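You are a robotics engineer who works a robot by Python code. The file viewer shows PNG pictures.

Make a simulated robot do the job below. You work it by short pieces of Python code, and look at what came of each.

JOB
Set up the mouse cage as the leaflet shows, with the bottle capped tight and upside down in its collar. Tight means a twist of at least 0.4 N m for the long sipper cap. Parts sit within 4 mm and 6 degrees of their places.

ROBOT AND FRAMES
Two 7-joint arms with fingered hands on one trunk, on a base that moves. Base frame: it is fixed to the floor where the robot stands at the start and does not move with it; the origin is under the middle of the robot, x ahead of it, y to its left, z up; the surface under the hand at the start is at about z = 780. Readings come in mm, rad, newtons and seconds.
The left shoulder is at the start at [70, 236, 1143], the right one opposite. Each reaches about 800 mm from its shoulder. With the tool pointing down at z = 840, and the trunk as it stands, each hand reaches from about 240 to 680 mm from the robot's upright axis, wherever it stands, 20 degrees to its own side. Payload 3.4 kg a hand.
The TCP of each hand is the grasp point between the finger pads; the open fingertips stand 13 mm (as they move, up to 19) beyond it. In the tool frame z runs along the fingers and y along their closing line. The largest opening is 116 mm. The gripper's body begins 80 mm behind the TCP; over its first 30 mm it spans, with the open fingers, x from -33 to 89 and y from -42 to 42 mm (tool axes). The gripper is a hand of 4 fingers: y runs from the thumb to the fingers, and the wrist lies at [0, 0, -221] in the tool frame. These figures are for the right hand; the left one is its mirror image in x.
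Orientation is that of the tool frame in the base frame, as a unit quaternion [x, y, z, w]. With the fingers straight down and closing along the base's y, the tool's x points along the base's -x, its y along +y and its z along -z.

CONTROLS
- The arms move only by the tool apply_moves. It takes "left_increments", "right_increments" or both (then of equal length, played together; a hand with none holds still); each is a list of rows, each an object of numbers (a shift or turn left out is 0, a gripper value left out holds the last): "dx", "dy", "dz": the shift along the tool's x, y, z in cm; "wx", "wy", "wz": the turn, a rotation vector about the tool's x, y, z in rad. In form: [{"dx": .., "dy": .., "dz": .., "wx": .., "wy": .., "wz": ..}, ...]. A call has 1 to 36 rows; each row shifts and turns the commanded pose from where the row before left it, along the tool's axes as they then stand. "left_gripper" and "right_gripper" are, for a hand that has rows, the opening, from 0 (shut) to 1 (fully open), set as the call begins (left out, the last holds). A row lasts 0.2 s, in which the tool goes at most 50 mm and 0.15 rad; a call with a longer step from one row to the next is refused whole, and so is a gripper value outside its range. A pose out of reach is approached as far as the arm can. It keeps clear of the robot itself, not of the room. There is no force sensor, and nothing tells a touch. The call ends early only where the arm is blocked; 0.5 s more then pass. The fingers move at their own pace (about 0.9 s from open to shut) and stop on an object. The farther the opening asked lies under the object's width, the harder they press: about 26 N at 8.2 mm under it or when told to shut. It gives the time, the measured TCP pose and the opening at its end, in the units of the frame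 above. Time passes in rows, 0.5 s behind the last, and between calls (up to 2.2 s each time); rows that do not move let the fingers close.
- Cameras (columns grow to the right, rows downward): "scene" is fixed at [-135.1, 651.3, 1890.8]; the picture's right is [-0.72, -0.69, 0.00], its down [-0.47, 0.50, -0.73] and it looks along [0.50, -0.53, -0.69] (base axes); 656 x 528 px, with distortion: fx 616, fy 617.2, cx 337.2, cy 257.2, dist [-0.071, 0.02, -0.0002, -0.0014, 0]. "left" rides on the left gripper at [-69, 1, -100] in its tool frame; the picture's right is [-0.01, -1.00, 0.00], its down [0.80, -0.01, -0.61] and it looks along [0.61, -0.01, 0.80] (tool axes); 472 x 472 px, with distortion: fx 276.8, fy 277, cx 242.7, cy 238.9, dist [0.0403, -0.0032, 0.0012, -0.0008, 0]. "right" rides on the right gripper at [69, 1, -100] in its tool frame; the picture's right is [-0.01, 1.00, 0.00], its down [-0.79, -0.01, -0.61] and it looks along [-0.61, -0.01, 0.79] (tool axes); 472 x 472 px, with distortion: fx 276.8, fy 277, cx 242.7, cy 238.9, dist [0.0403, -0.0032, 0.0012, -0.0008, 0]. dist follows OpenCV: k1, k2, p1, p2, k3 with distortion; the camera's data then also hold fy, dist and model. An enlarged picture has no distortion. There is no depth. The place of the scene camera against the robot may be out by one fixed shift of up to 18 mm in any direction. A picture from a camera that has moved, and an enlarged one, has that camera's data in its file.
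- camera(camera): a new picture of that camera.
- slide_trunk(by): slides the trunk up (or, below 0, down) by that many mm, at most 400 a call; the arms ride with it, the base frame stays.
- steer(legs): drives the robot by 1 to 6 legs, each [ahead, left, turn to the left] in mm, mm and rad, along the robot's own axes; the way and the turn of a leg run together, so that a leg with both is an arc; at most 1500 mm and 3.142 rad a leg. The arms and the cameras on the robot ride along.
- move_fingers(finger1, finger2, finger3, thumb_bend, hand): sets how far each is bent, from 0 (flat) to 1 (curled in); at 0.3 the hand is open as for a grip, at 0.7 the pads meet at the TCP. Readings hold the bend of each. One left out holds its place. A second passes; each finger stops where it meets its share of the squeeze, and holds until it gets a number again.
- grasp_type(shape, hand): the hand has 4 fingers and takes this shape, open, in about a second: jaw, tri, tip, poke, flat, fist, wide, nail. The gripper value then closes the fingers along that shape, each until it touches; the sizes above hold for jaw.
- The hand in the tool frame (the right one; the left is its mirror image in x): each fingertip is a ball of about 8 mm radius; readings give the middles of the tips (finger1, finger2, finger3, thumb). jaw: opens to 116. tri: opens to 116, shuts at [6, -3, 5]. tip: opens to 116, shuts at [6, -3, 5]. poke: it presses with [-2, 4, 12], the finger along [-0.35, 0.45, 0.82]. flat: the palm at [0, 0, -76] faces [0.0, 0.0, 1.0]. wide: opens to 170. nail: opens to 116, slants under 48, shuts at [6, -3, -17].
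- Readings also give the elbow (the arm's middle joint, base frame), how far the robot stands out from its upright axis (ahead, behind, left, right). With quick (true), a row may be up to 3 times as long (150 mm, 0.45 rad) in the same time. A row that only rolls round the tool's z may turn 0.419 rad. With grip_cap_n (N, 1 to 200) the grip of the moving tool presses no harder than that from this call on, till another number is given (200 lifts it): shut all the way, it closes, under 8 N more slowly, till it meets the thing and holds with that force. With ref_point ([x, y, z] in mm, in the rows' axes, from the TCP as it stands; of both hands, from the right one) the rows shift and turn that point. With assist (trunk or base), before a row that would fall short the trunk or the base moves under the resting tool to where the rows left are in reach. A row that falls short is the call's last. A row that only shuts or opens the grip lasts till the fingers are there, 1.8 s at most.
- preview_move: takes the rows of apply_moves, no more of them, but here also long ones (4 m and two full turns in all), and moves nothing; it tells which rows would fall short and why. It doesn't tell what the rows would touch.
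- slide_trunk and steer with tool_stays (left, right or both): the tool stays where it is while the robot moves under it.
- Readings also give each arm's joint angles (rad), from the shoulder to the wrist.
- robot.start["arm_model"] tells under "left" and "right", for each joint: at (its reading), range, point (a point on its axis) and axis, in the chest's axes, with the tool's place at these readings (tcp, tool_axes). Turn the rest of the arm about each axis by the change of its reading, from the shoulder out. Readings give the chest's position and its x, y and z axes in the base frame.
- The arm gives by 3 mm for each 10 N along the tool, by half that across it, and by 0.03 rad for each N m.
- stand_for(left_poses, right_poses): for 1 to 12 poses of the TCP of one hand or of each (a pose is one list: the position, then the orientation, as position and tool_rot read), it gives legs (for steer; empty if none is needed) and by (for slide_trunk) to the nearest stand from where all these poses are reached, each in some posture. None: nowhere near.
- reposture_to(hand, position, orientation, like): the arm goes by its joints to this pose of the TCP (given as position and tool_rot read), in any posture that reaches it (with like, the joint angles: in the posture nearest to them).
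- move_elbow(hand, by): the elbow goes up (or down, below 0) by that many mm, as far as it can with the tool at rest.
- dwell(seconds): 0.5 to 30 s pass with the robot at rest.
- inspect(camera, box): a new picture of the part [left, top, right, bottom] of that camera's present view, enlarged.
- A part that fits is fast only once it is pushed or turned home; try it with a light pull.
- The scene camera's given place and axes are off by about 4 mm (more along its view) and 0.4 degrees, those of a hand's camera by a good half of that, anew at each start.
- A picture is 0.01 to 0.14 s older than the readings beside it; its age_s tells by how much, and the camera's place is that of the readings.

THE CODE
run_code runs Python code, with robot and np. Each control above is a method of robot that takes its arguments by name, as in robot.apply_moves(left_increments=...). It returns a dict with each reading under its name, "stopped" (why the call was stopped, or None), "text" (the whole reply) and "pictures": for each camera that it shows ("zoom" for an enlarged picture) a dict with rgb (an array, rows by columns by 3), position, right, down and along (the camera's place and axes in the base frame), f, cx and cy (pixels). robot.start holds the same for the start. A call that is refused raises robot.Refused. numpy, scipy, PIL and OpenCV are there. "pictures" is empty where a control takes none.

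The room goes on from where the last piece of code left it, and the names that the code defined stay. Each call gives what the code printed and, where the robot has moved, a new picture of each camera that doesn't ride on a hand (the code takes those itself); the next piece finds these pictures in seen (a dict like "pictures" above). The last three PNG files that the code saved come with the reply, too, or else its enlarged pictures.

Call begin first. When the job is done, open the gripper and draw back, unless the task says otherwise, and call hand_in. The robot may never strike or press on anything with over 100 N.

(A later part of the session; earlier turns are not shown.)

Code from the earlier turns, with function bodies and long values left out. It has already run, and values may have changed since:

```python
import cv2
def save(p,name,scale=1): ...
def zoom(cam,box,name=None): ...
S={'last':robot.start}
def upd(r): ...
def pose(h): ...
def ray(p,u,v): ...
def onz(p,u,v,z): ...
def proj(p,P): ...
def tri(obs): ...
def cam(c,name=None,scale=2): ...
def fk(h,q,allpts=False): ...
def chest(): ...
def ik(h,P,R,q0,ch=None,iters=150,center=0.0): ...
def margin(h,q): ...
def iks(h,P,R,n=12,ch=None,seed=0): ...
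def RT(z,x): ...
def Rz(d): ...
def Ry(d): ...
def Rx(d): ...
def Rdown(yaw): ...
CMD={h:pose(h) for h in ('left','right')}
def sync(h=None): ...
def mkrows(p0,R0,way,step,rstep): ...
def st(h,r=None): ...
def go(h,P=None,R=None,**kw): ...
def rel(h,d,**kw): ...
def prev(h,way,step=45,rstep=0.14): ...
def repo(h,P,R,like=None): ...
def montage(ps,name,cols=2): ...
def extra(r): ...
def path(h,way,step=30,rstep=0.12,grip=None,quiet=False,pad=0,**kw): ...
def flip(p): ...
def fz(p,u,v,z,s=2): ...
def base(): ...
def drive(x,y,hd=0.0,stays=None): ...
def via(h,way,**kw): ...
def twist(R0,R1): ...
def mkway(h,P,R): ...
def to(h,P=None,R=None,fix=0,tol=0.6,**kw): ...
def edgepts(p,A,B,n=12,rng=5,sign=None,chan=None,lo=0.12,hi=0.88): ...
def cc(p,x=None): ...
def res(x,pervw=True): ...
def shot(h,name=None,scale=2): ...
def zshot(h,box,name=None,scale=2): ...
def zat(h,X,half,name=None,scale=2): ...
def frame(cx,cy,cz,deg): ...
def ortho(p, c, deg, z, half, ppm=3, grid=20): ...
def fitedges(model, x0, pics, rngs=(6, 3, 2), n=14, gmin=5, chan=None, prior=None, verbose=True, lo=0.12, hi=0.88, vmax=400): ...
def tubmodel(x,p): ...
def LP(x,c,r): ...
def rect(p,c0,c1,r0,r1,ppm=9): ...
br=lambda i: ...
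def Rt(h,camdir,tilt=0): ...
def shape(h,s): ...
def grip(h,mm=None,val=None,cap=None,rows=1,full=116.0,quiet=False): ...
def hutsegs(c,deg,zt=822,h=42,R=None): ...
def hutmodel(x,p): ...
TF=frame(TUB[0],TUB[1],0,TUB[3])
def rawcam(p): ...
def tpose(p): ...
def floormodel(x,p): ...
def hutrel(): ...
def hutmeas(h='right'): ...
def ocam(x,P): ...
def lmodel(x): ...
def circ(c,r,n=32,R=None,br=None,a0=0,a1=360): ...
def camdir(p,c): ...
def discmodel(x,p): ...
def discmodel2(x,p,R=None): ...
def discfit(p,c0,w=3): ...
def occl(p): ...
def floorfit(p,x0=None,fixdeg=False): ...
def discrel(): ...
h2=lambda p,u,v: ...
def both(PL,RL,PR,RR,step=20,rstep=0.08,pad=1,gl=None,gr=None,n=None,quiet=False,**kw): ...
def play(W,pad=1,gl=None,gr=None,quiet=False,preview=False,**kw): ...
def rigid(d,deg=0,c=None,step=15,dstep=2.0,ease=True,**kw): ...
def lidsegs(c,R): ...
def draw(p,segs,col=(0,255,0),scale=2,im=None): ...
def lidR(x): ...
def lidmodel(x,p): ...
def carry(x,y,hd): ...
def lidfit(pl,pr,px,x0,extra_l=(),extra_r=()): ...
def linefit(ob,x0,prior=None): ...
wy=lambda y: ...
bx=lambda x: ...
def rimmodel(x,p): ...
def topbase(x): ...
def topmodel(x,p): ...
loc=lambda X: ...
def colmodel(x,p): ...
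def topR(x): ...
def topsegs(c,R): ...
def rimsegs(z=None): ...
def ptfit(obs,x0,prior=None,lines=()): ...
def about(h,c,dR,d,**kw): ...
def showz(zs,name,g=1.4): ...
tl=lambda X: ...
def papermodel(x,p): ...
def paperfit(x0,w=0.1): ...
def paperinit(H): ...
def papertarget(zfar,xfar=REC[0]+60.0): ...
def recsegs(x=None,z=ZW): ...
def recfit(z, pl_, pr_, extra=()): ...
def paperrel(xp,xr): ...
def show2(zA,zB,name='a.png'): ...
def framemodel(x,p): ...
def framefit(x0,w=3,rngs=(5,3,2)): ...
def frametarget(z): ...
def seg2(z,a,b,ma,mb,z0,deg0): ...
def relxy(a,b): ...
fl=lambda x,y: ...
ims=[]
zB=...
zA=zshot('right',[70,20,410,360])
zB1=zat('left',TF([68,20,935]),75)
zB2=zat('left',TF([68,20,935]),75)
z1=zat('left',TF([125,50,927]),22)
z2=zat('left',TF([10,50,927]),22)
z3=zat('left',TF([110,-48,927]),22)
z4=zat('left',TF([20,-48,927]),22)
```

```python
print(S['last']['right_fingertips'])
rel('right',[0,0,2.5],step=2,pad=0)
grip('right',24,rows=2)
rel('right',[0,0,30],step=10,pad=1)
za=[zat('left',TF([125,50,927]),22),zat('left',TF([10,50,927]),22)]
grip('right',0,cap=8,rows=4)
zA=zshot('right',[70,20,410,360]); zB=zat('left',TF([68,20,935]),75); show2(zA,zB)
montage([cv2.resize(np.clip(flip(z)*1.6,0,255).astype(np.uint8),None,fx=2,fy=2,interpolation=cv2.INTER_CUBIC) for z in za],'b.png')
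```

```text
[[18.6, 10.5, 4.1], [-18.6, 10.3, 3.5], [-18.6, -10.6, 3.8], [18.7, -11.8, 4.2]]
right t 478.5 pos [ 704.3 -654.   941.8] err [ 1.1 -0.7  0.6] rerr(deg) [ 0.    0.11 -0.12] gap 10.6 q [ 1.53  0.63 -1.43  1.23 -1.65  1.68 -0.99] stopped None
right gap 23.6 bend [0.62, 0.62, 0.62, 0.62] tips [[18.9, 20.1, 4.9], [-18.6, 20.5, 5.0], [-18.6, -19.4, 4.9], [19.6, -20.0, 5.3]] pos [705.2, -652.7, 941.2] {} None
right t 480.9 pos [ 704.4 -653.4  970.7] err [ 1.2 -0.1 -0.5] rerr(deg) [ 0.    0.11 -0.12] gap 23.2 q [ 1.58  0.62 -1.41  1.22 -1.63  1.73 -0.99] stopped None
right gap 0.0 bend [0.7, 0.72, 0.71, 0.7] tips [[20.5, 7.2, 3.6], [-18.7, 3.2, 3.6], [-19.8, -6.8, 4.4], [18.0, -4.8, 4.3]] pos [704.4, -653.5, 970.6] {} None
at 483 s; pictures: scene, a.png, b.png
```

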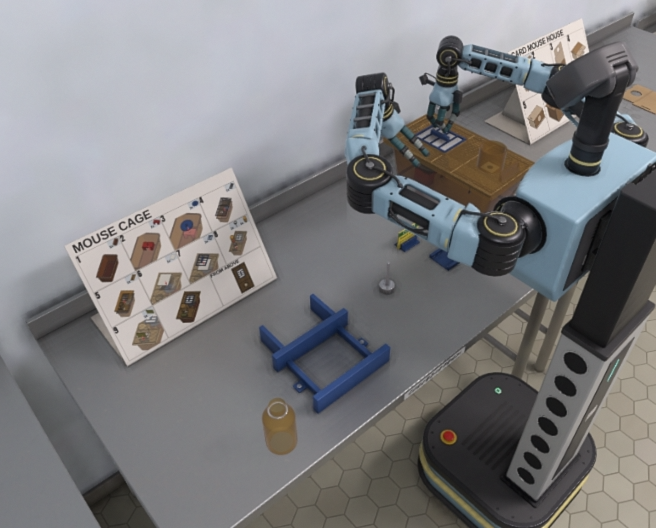

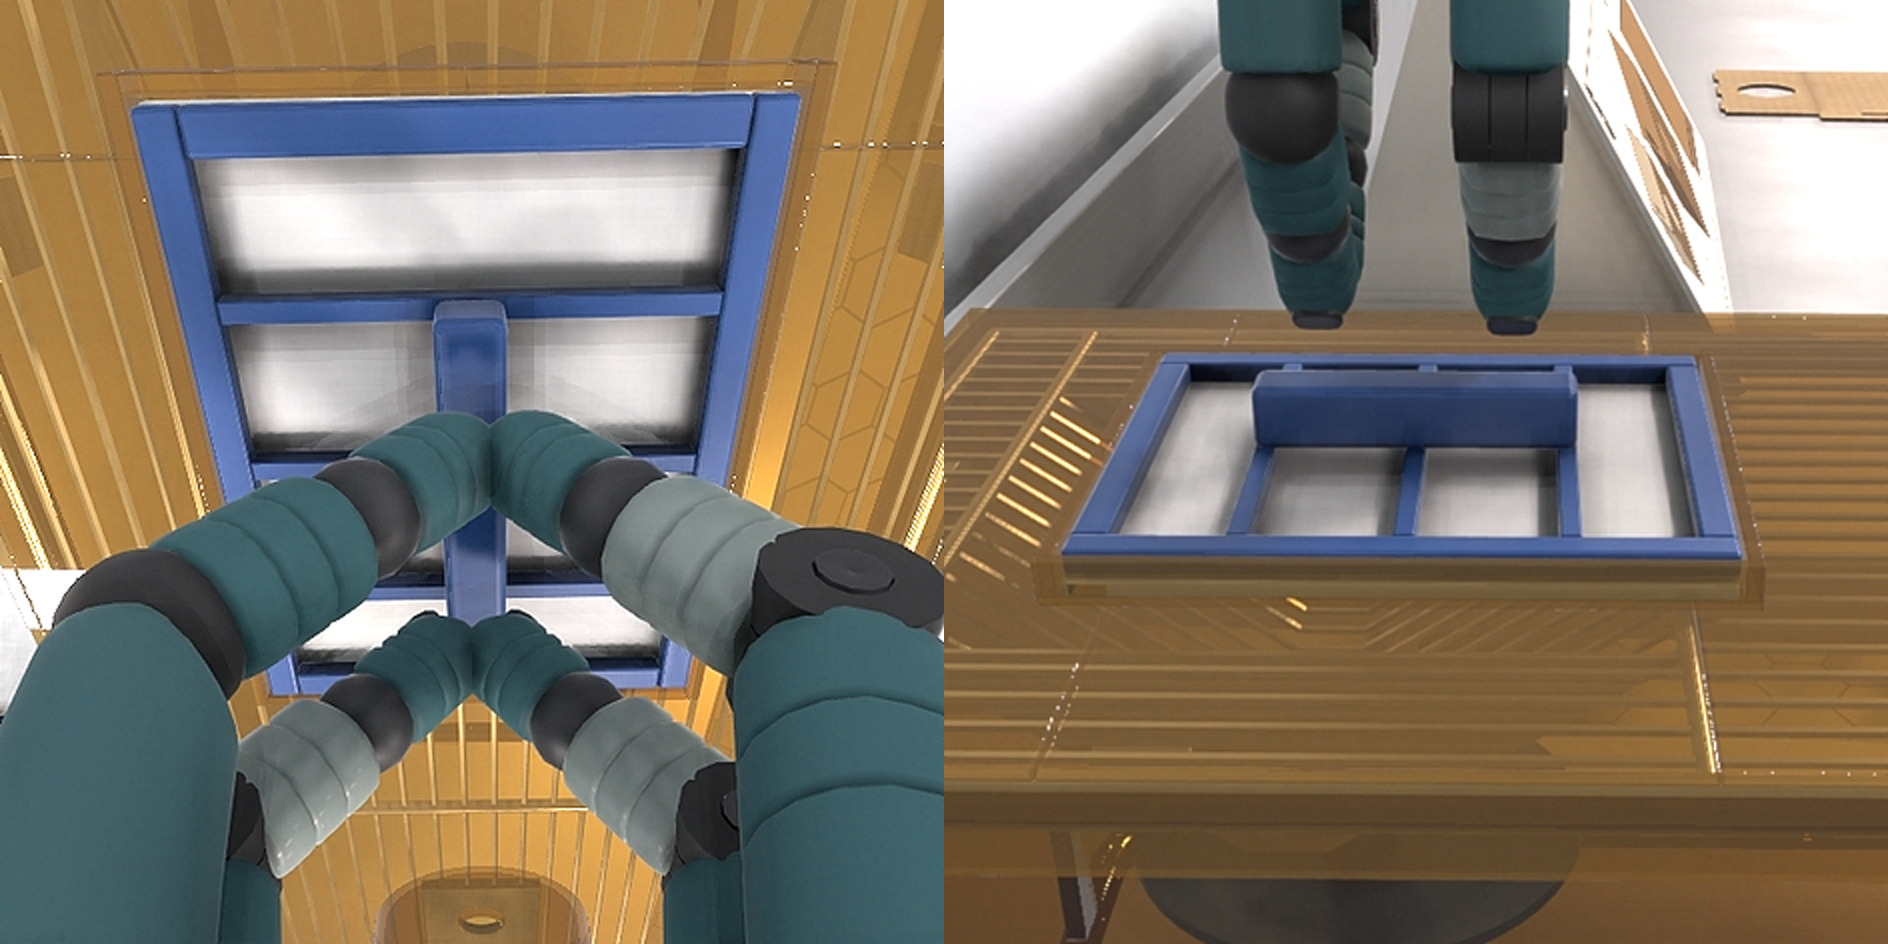

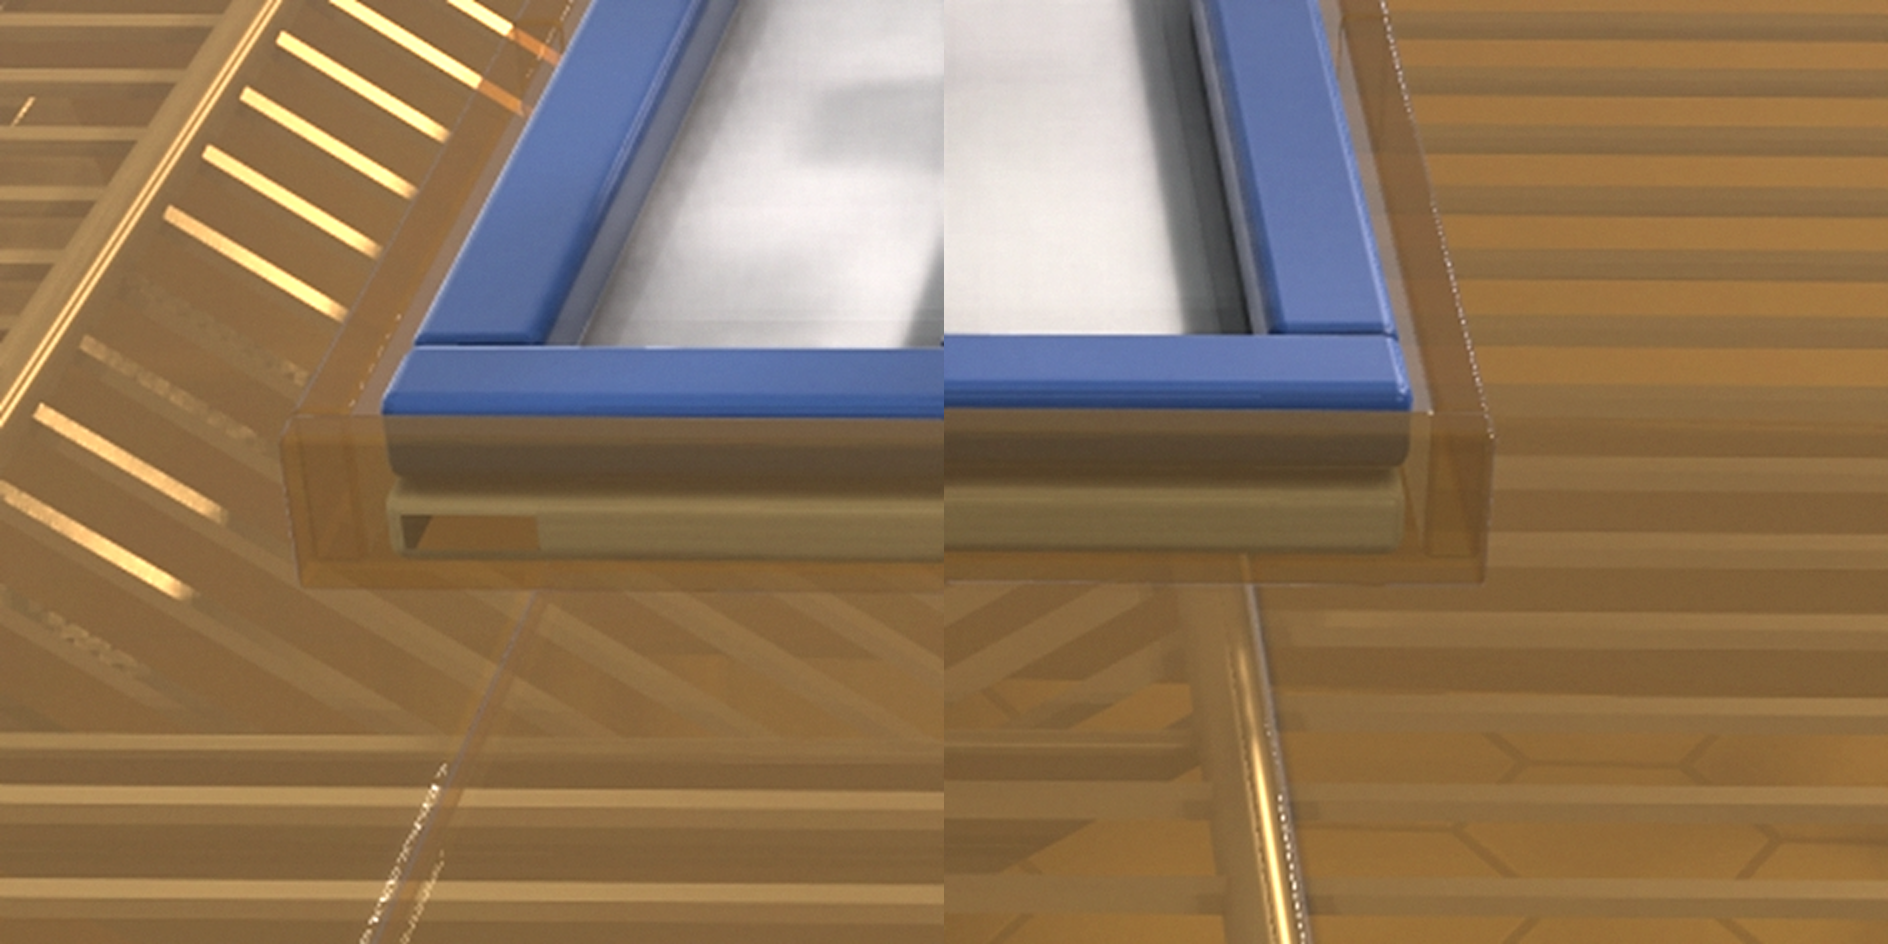

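```python
grip('right',0,cap=200,rows=2)
rel('right',[0,0,-12],step=4,pad=1)
for k in range(7):
    rel('right',[0,0,-2],step=1,pad=1)
    e=pose('right')[0][2]-CMD['right'][0][2]
    if e>5: break
zb=[zat('left',TF([125,50,927]),22),zat('left',TF([10,50,927]),22)]
zA=zshot('right',[70,20,410,360]); zB=zat('left',TF([68,20,935]),75); show2(zA,zB)
montage([cv2.resize(np.clip(flip(z)*1.6,0,255).astype(np.uint8),None,fx=2,fy=2,interpolation=cv2.INTER_CUBIC) for z in zb],'b.png')
```

```text
right gap 0.0 bend [0.71, 0.72, 0.71, 0.7] tips [[20.5, 7.2, 3.6], [-18.0, 1.9, 4.2], [-19.3, -5.8, 4.5], [18.8, -1.8, 3.2]] pos [704.4, -653.5, 970.6] {} None
right t 484.4 pos [ 704.3 -653.1  958.5] err [ 1.1  0.2 -0.7] rerr(deg) [ 0.    0.11 -0.12] gap 0.0 q [ 1.56  0.63 -1.42  1.23 -1.64  1.71 -0.99] stopped None
right t 485.0 pos [ 703.7 -654.   957.6] err [ 0.5 -0.7  0.4] rerr(deg) [ 0.    0.11 -0.  ] gap 0.0 q [ 1.56  0.63 -1.42  1.23 -1.64  1.71 -0.99] stopped None
right t 485.7 pos [ 703.7 -654.   957.4] err [ 0.5 -0.7  2.2] rerr(deg) [ 0.    0.11 -0.12] gap 0.0 q [ 1.56  0.63 -1.42  1.23 -1.64  1.71 -0.99] stopped None
right t 486.4 pos [ 703.7 -653.9  957.3] err [ 0.5 -0.6  4.1] rerr(deg) [ 0.01  0.23 -0.12] gap 0.0 q [ 1.56  0.62 -1.42  1.22 -1.64  1.71 -1.  ] stopped None
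right t 487.1 pos [ 703.7 -653.8  957.3] err [ 0.5 -0.5  6.1] rerr(deg) [-0.11  0.35 -0.  ] gap 0.0 q [ 1.56  0.62 -1.42  1.21 -1.64  1.71 -1.  ] stopped None
at 487 s; pictures: scene, a.png, b.png
```

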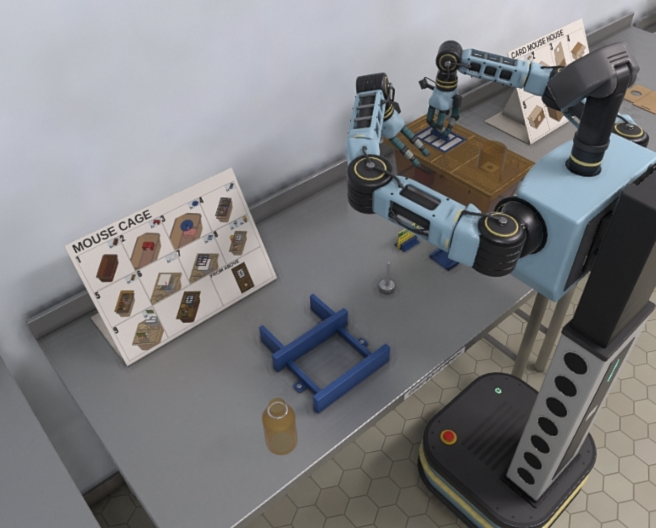

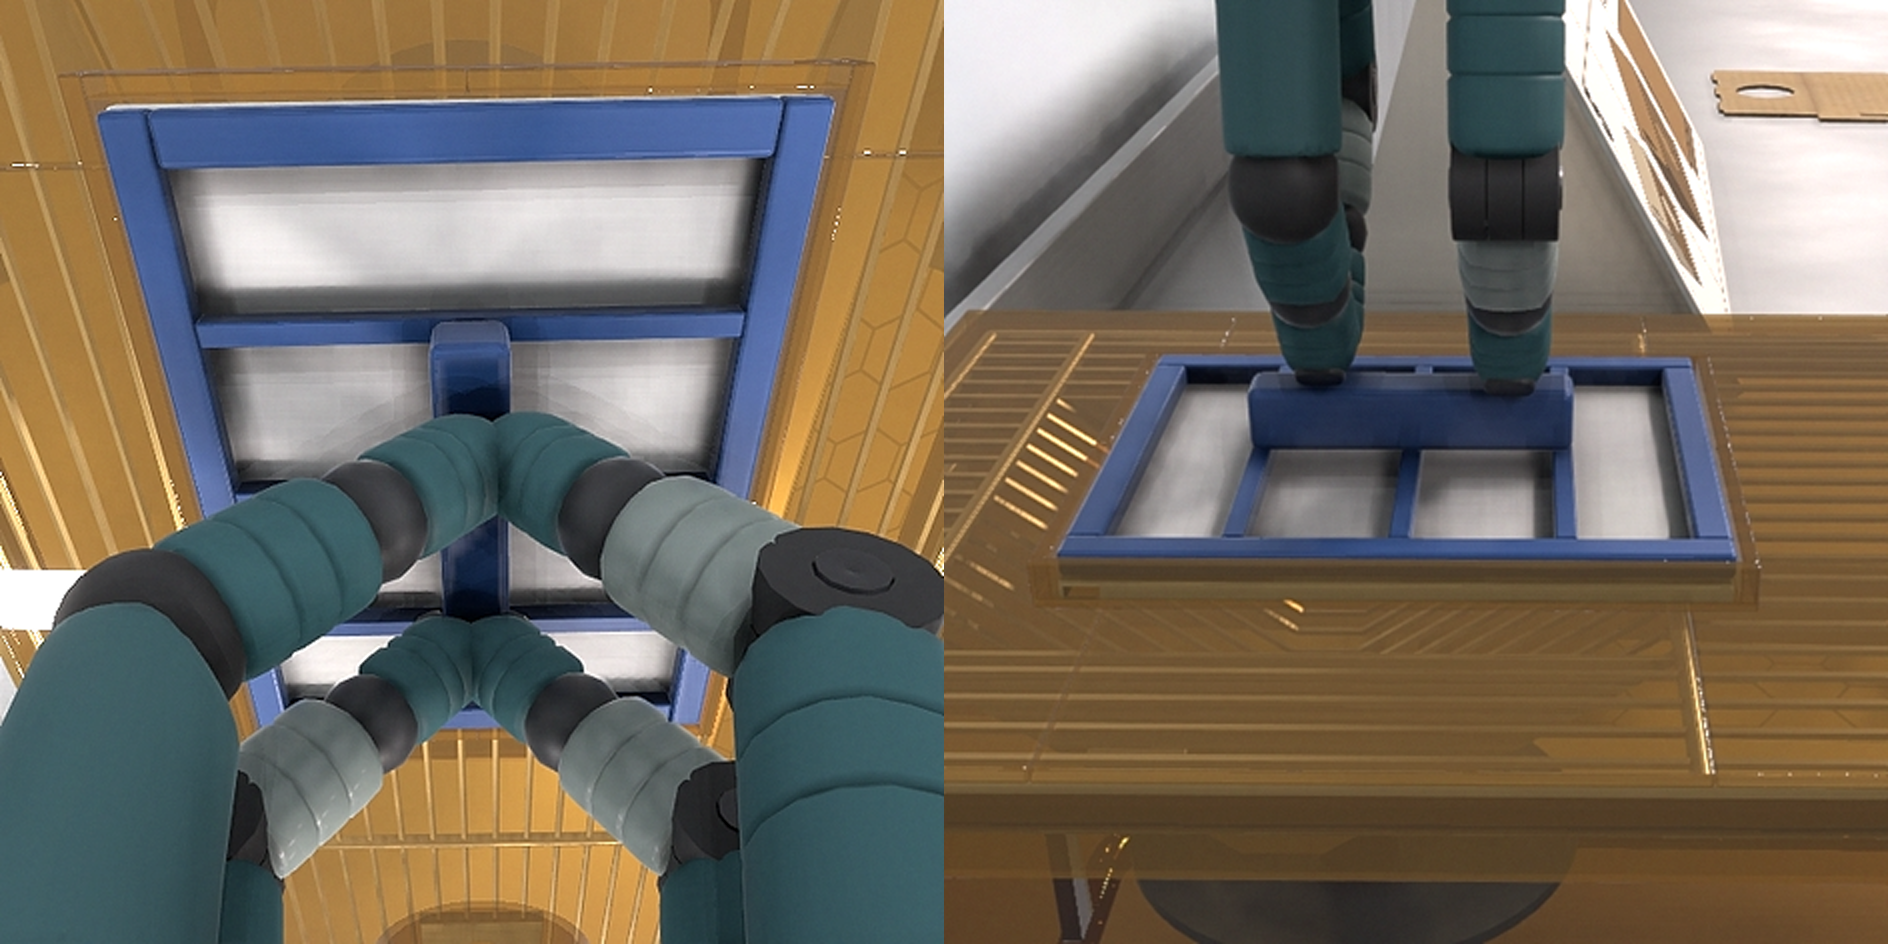

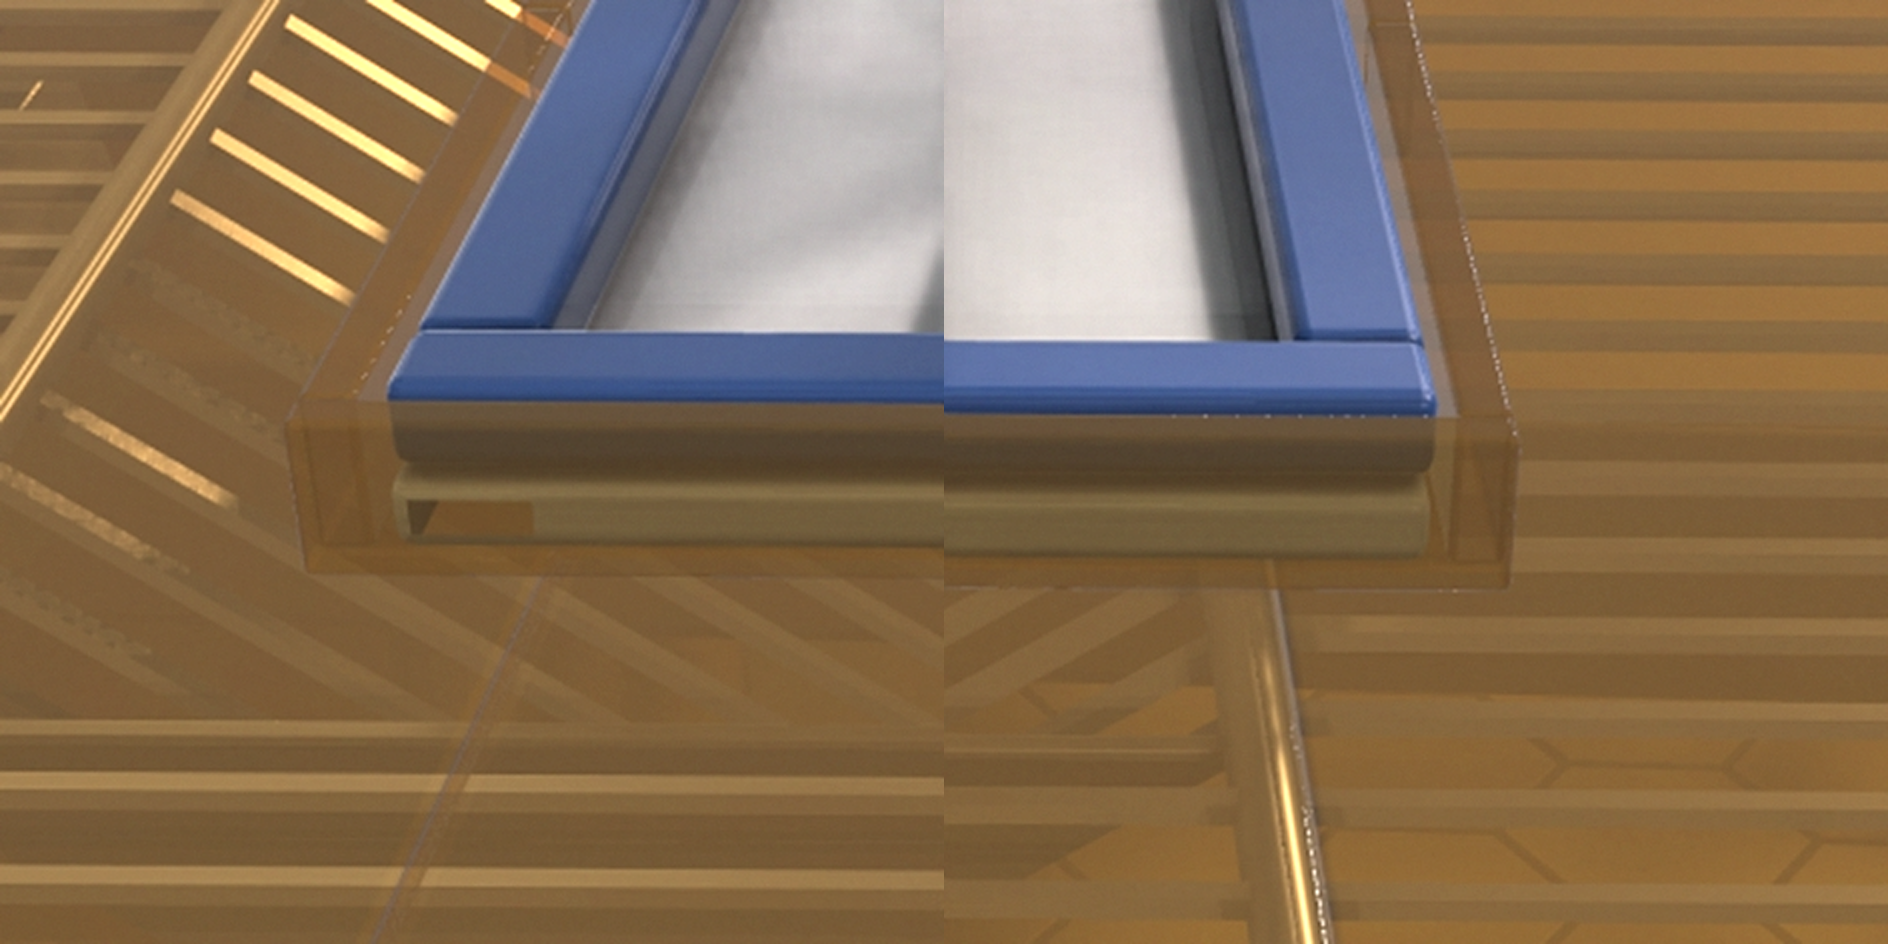

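```python
rel('right',[0,0,20],step=8,pad=0)
rel('right',[0,0,70],step=30,pad=0)
shape('right','wide')
c=TF([-111,0,950]); print(c)
print(S['last']['right_joint_angles'] if 'right_joint_angles' in S['last'] else [k for k in S['last']])
A1=shot('right','a.png')
B1=zat('left',TF([-140,0,950]),70,'b.png')
```

```text
right t 488.3 pos [ 702.9 -652.4  970.9] err [-0.3  0.9 -0.3] rerr(deg) [-0.11  0.12  0.11] gap 0.0 q [ 1.58  0.62 -1.41  1.22 -1.63  1.74 -0.99] stopped None
right t 489.4 pos [ 704.3 -652.1 1040.5] err [ 1.1  1.2 -0.7] rerr(deg) [-0.11  0.12  0.11] gap 0.0 q [ 1.7   0.57 -1.37  1.13 -1.6   1.86 -1.02] stopped None
[ 524.45 -641.92  950.  ]
['stopped', 'text', 'time', 'left_position', 'left_tool_rot', 'left_finger_gap', 'left_shape', 'left_bend', 'left_fingertips', 'left_joint angles', 'left_elbow', 'right_position', 'right_tool_rot', 'right_finger_gap', 'right_shape', 'right_bend', 'right_fingertips', 'right_joint angles', 'right_elbow', 'trunk travel left (down, up)', 'robot x, y, heading', 'stands out', 'chest position', 'chest axes', 'pictures']
at 490 s; pictures: scene, a.png, b.png
```

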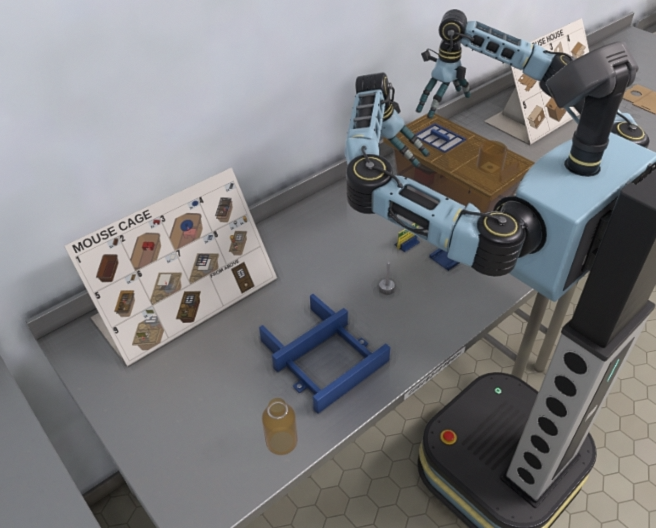

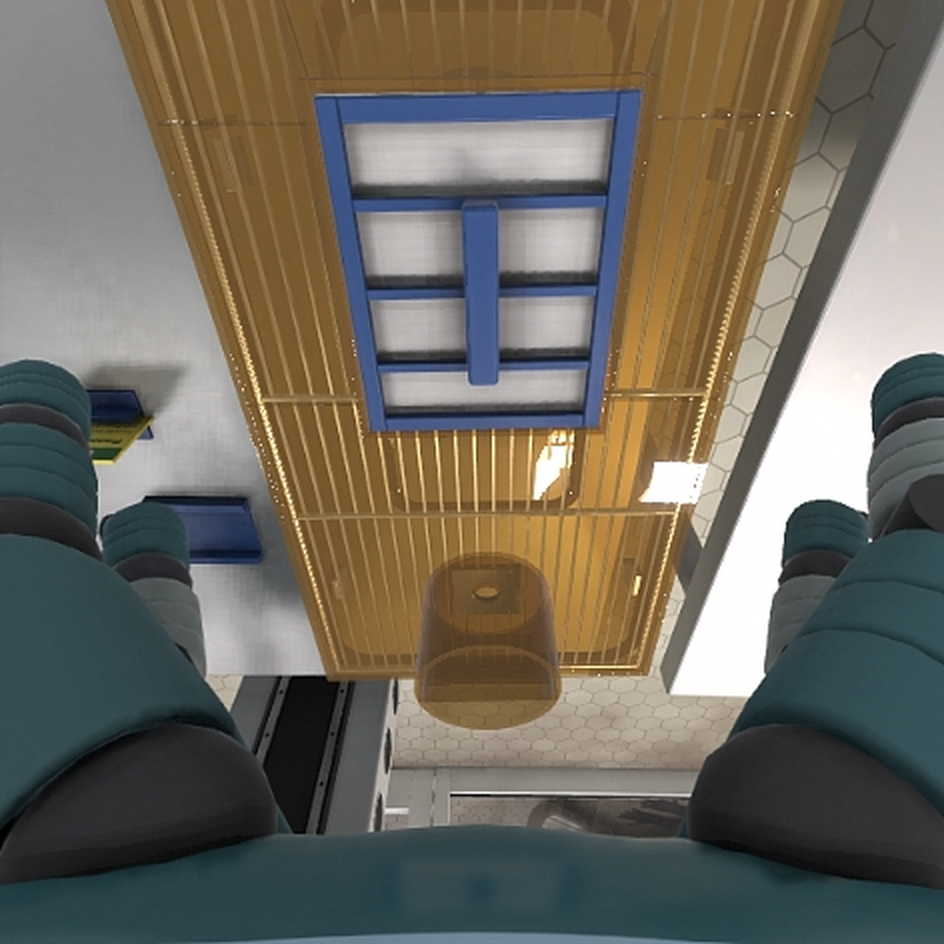

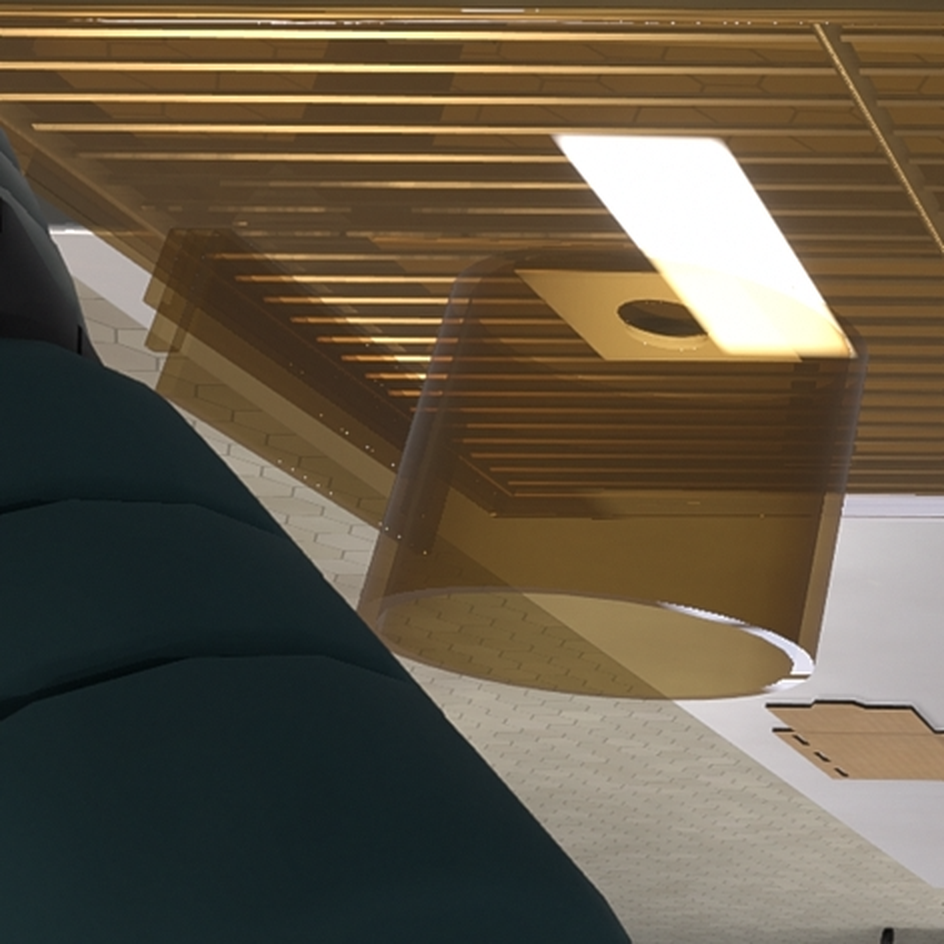

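```python
to('right',[600,-640,1080],step=40)
to('left',[590,-300,1040],Rt('left',87,-25),step=40)
print(S['last']['stands out'])
drive(60,-180,0); print(base()); print(pose('left')[0],pose('right')[0])
```

```text
right t 491.5 pos [ 599.8 -641.  1083.2] err [-0.2 -1.   3.2] rerr(deg) [-0.01 -0.34  0.  ] gap 169.2 q [ 1.92  0.86 -1.51  1.67 -1.32  1.87 -0.73] stopped None
left t 493.0 pos [ 588.6 -300.7 1039.6] err [-1.4 -0.7 -0.4] rerr(deg) [-0.17 -0.15  0.05] gap 170.0 q [ 1.67  0.93 -1.38  1.92 -1.2   1.43  1.04] stopped None
[569.0, 263.0, 507.0, 490.0]
base [  59.5 -176.3    0. ] stopped None {} out [569.0, 263.0, 507.0, 490.0]
left [ 498.1  -66.4 1039.8]
right [ 532.2 -405.4 1083.3]
[  59.5 -176.3    0. ]
[ 498.1  -66.4 1039.8] [ 532.2 -405.4 1083.3]
at 496 s; pictures: scene
```

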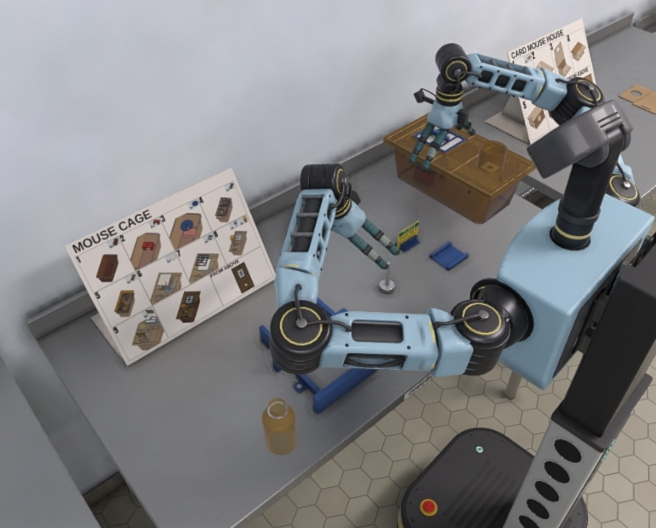

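```python
to('left',[512,-130,870],Rt('left',90,-35),step=40)
C1=shot('left'); C1z=zat('left',[512,-201,825],85)
montage([cv2.resize(flip(z),None,fx=2,fy=2,interpolation=cv2.INTER_CUBIC) for z in (C1,C1z)],'a.png')
```

```text
left t 497.2 pos [ 512.5 -131.2  870.5] err [ 0.5 -1.2  0.5] rerr(deg) [0.13 0.05 0.15] gap 170.0 q [ 1.29  0.83 -1.51  1.85 -1.43  0.97  0.9 ] stopped None
at 497 s; pictures: scene, a.png
```

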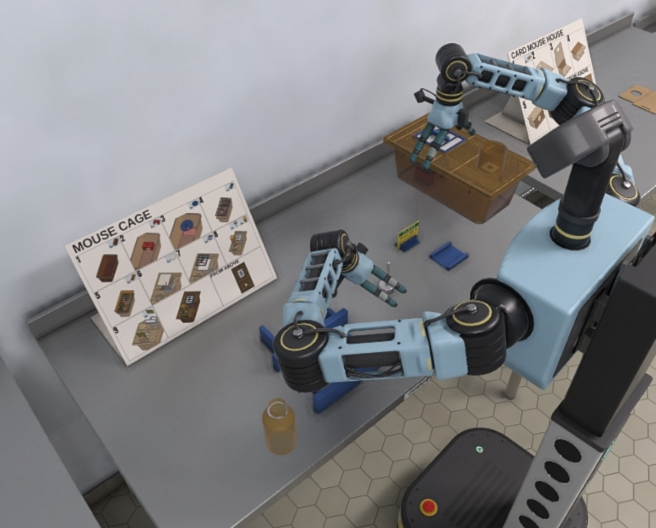

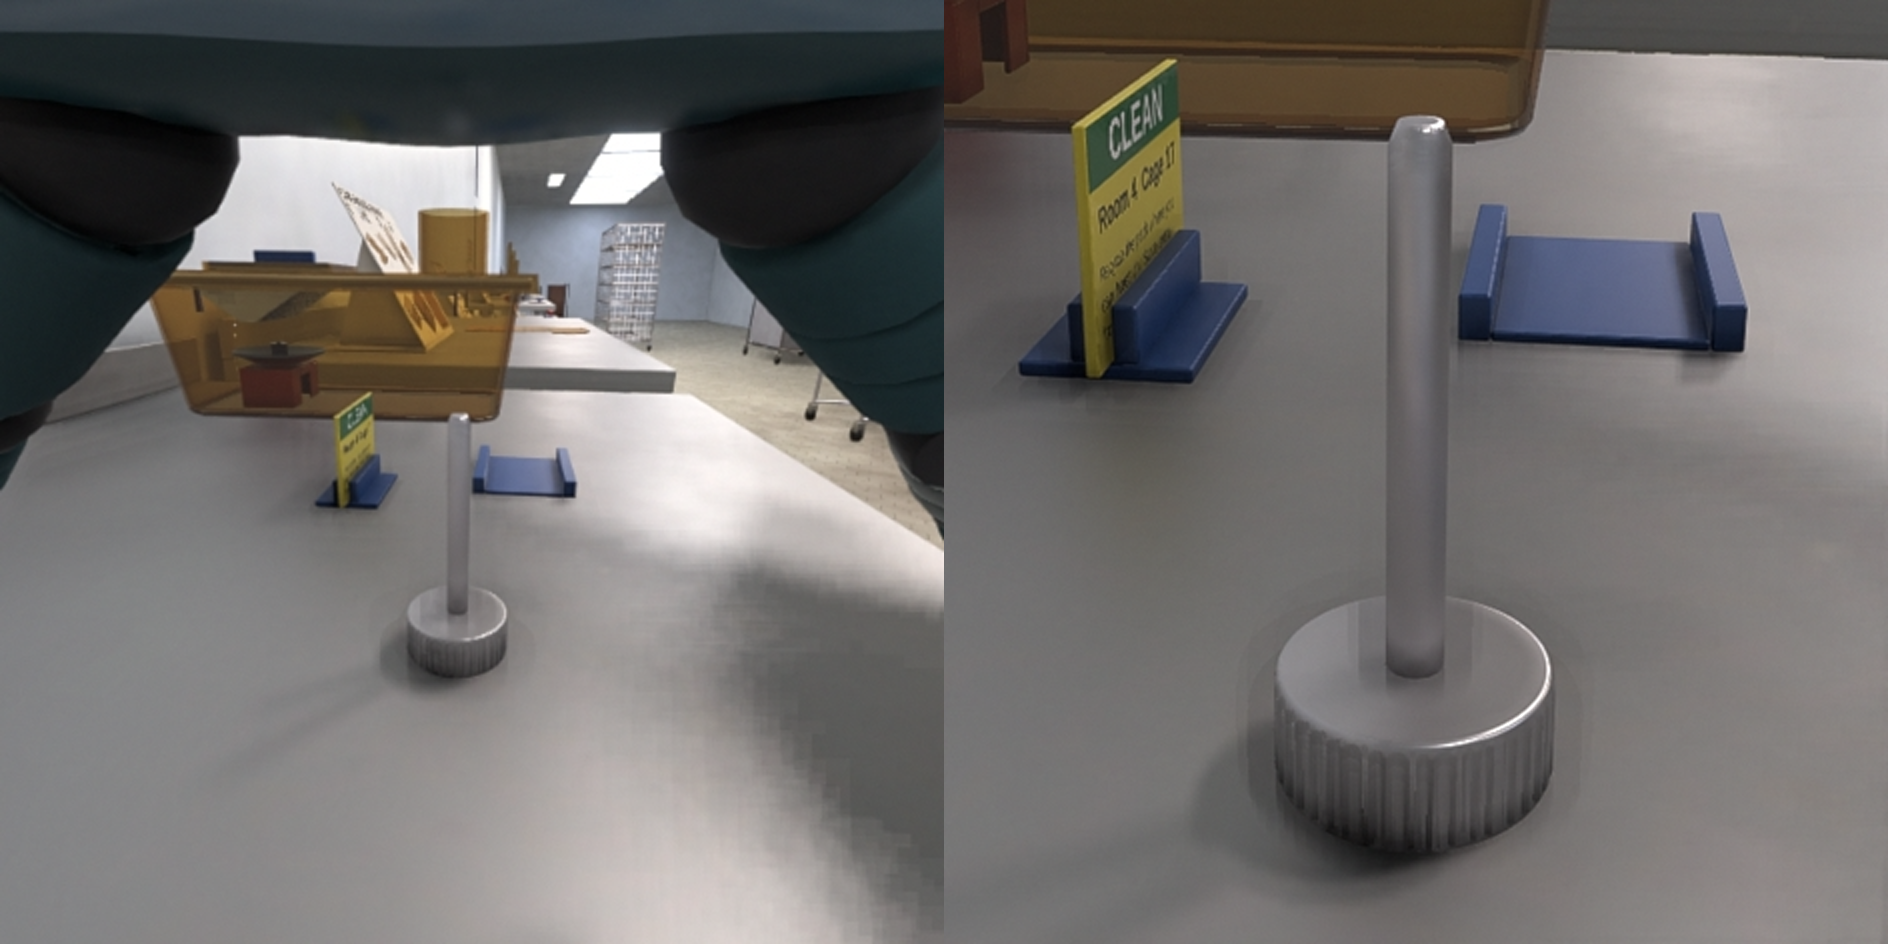

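```python
hf=lambda p,u,v:(p,471-(u/2-0.25),471-(v/2-0.25))
from scipy.optimize import least_squares
def fl(uv): return (471-uv+0.25)*2
def capres(x,p=C1z):
    cx,cy,r,h,ht=x; a=np.linspace(0,2*np.pi,360)
    ring=lambda r,z: fl(proj(p,np.stack([cx+r*np.cos(a),cy+r*np.sin(a),z+0*a],1)))
    T=ring(r-0.4,779.3+h-0.2); B=ring(r-0.4,779.3+0.3); M=ring(r,779.3+h-1); tip=ring(2.7,779.3+ht)
    return [B[:,1].max()-853,T[:,1].max()-749,T[:,1].min()-594,M[:,0].min()-331,M[:,0].max()-610,tip[:,1].min()-115]
s=least_squares(capres,[512,-201,19,15,94]); print(s.x,s.fun)
# tube diameter
d=np.linalg.norm(np.array([s.x[0],s.x[1],830])-C1z['position']); print('tube dia',(1450-1387)/2/C1z['f']*d)
CAPXY=s.x[:2]
```

```text
[ 512.27 -202.97   19.08   16.23   92.07] [-0.   -0.82  0.97 -0.5   0.5   0.  ]
tube dia 8.222368503010724
at 497 s; pictures: none, as the robot has not moved
```

```python
to('left',[512,-75,875],step=40)
shape('right','jaw'); grip('right',62,cap=200,rows=3)
Rc=Rt('right',0,0)
to('right',[CAPXY[0],CAPXY[1],960],Rc,step=40)
to('right',[CAPXY[0],CAPXY[1],840],Rc,step=30,fix=1)
zA=zshot('right',[90,60,390,360]); zB=zat('left',[CAPXY[0],CAPXY[1],860],110); show2(zA,zB)
```

```text
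left t 498.1 pos [511.2 -72.8 873.6] err [-0.8  2.2 -1.4] rerr(deg) [-0.28 -0.08  0.02] gap 170.0 q [ 1.29  0.99 -1.51  1.88 -1.33  1.    0.75] stopped None
right gap 61.0 bend [0.49, 0.49, 0.49, 0.49] tips [[19.2, 38.0, 5.0], [-18.7, 39.4, 5.3], [-19.0, -37.7, 4.6], [18.8, -38.9, 4.9]] pos [532.5, -405.9, 1083.3] {} None
right t 503.2 pos [ 514.8 -202.7  959.6] err [ 2.53  0.27 -0.4 ] rerr(deg) [-0.23  0.23  0.23] gap 61.7 q [ 1.71  0.36 -1.62  1.63 -1.45  1.57 -0.3 ] stopped None
right t 505.0 pos [ 509.9 -203.5  840.3] err [-2.37 -0.53  0.3 ] rerr(deg) [-0.   -0.11 -0.34] gap 61.7 q [ 1.51  0.35 -1.76  1.62 -1.64  1.37 -0.28] stopped None
at 505 s; pictures: scene, a.png
```

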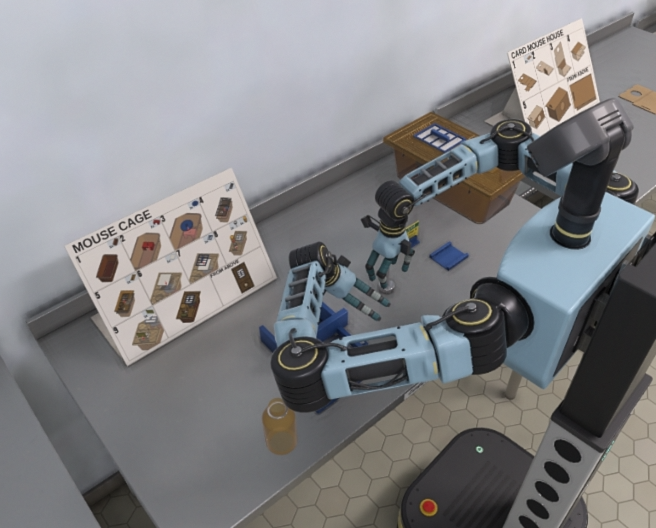

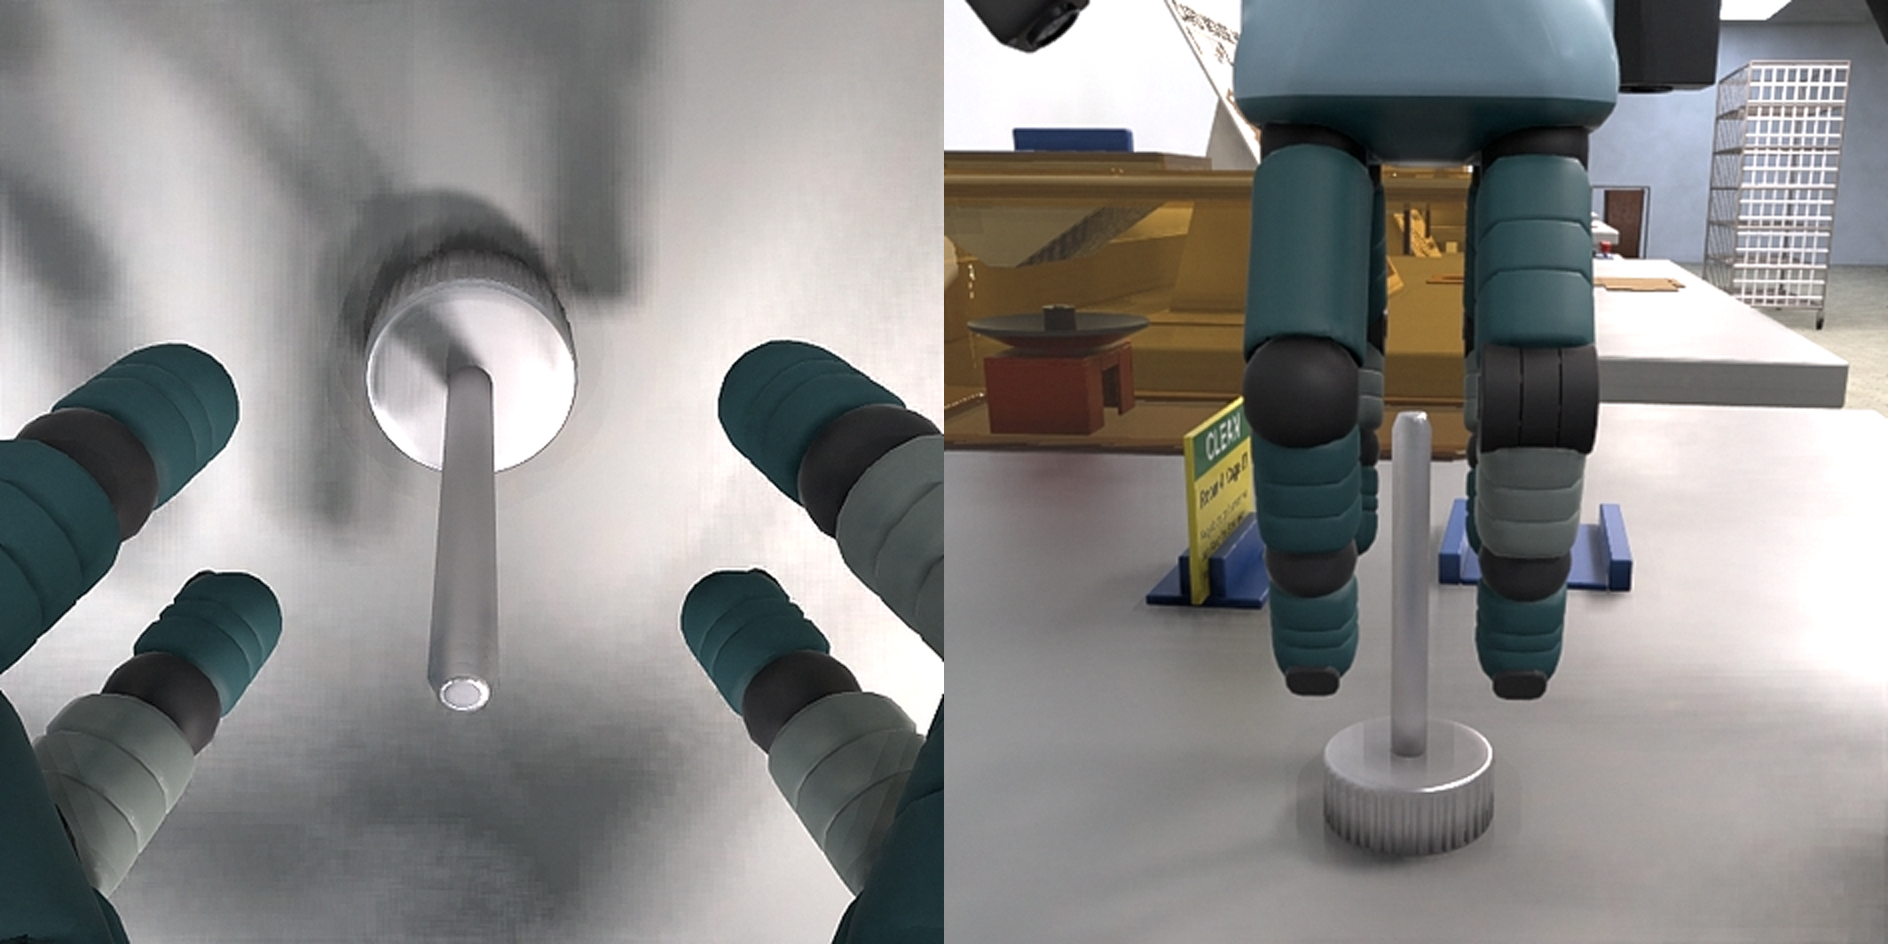

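```python
P,R=pose('right')
a=onz(*h2(zA,471,378),795.5); b=onz(*h2(zA,464,692),871.4)
print(a,b,'tool',R.T@(a-P),R.T@(b-P))
off=(a+b)/2-P; off[2]=0; print(off)
sync('right'); rel('right',off+[0,0,-28],step=10,pad=1)
zA=zshot('right',[90,100,390,400]); zB=zat('left',[CAPXY[0],CAPXY[1],845],90); show2(zA,zB)
```

```text
[ 515.11 -201.95  795.5 ] [ 514.55 -201.87  871.4 ] tool [ 5.11 -1.58 44.81] [  4.7   -1.66 -31.09]
[4.93 1.59 0.  ]
right t 506.4 pos [ 517.2 -203.3  811.5] err [ 2.37 -1.39 -0.8 ] rerr(deg) [0. 0. 0.] gap 61.7 q [ 1.47  0.33 -1.78  1.56 -1.68  1.32 -0.3 ] stopped None
at 506 s; pictures: scene, a.png
```

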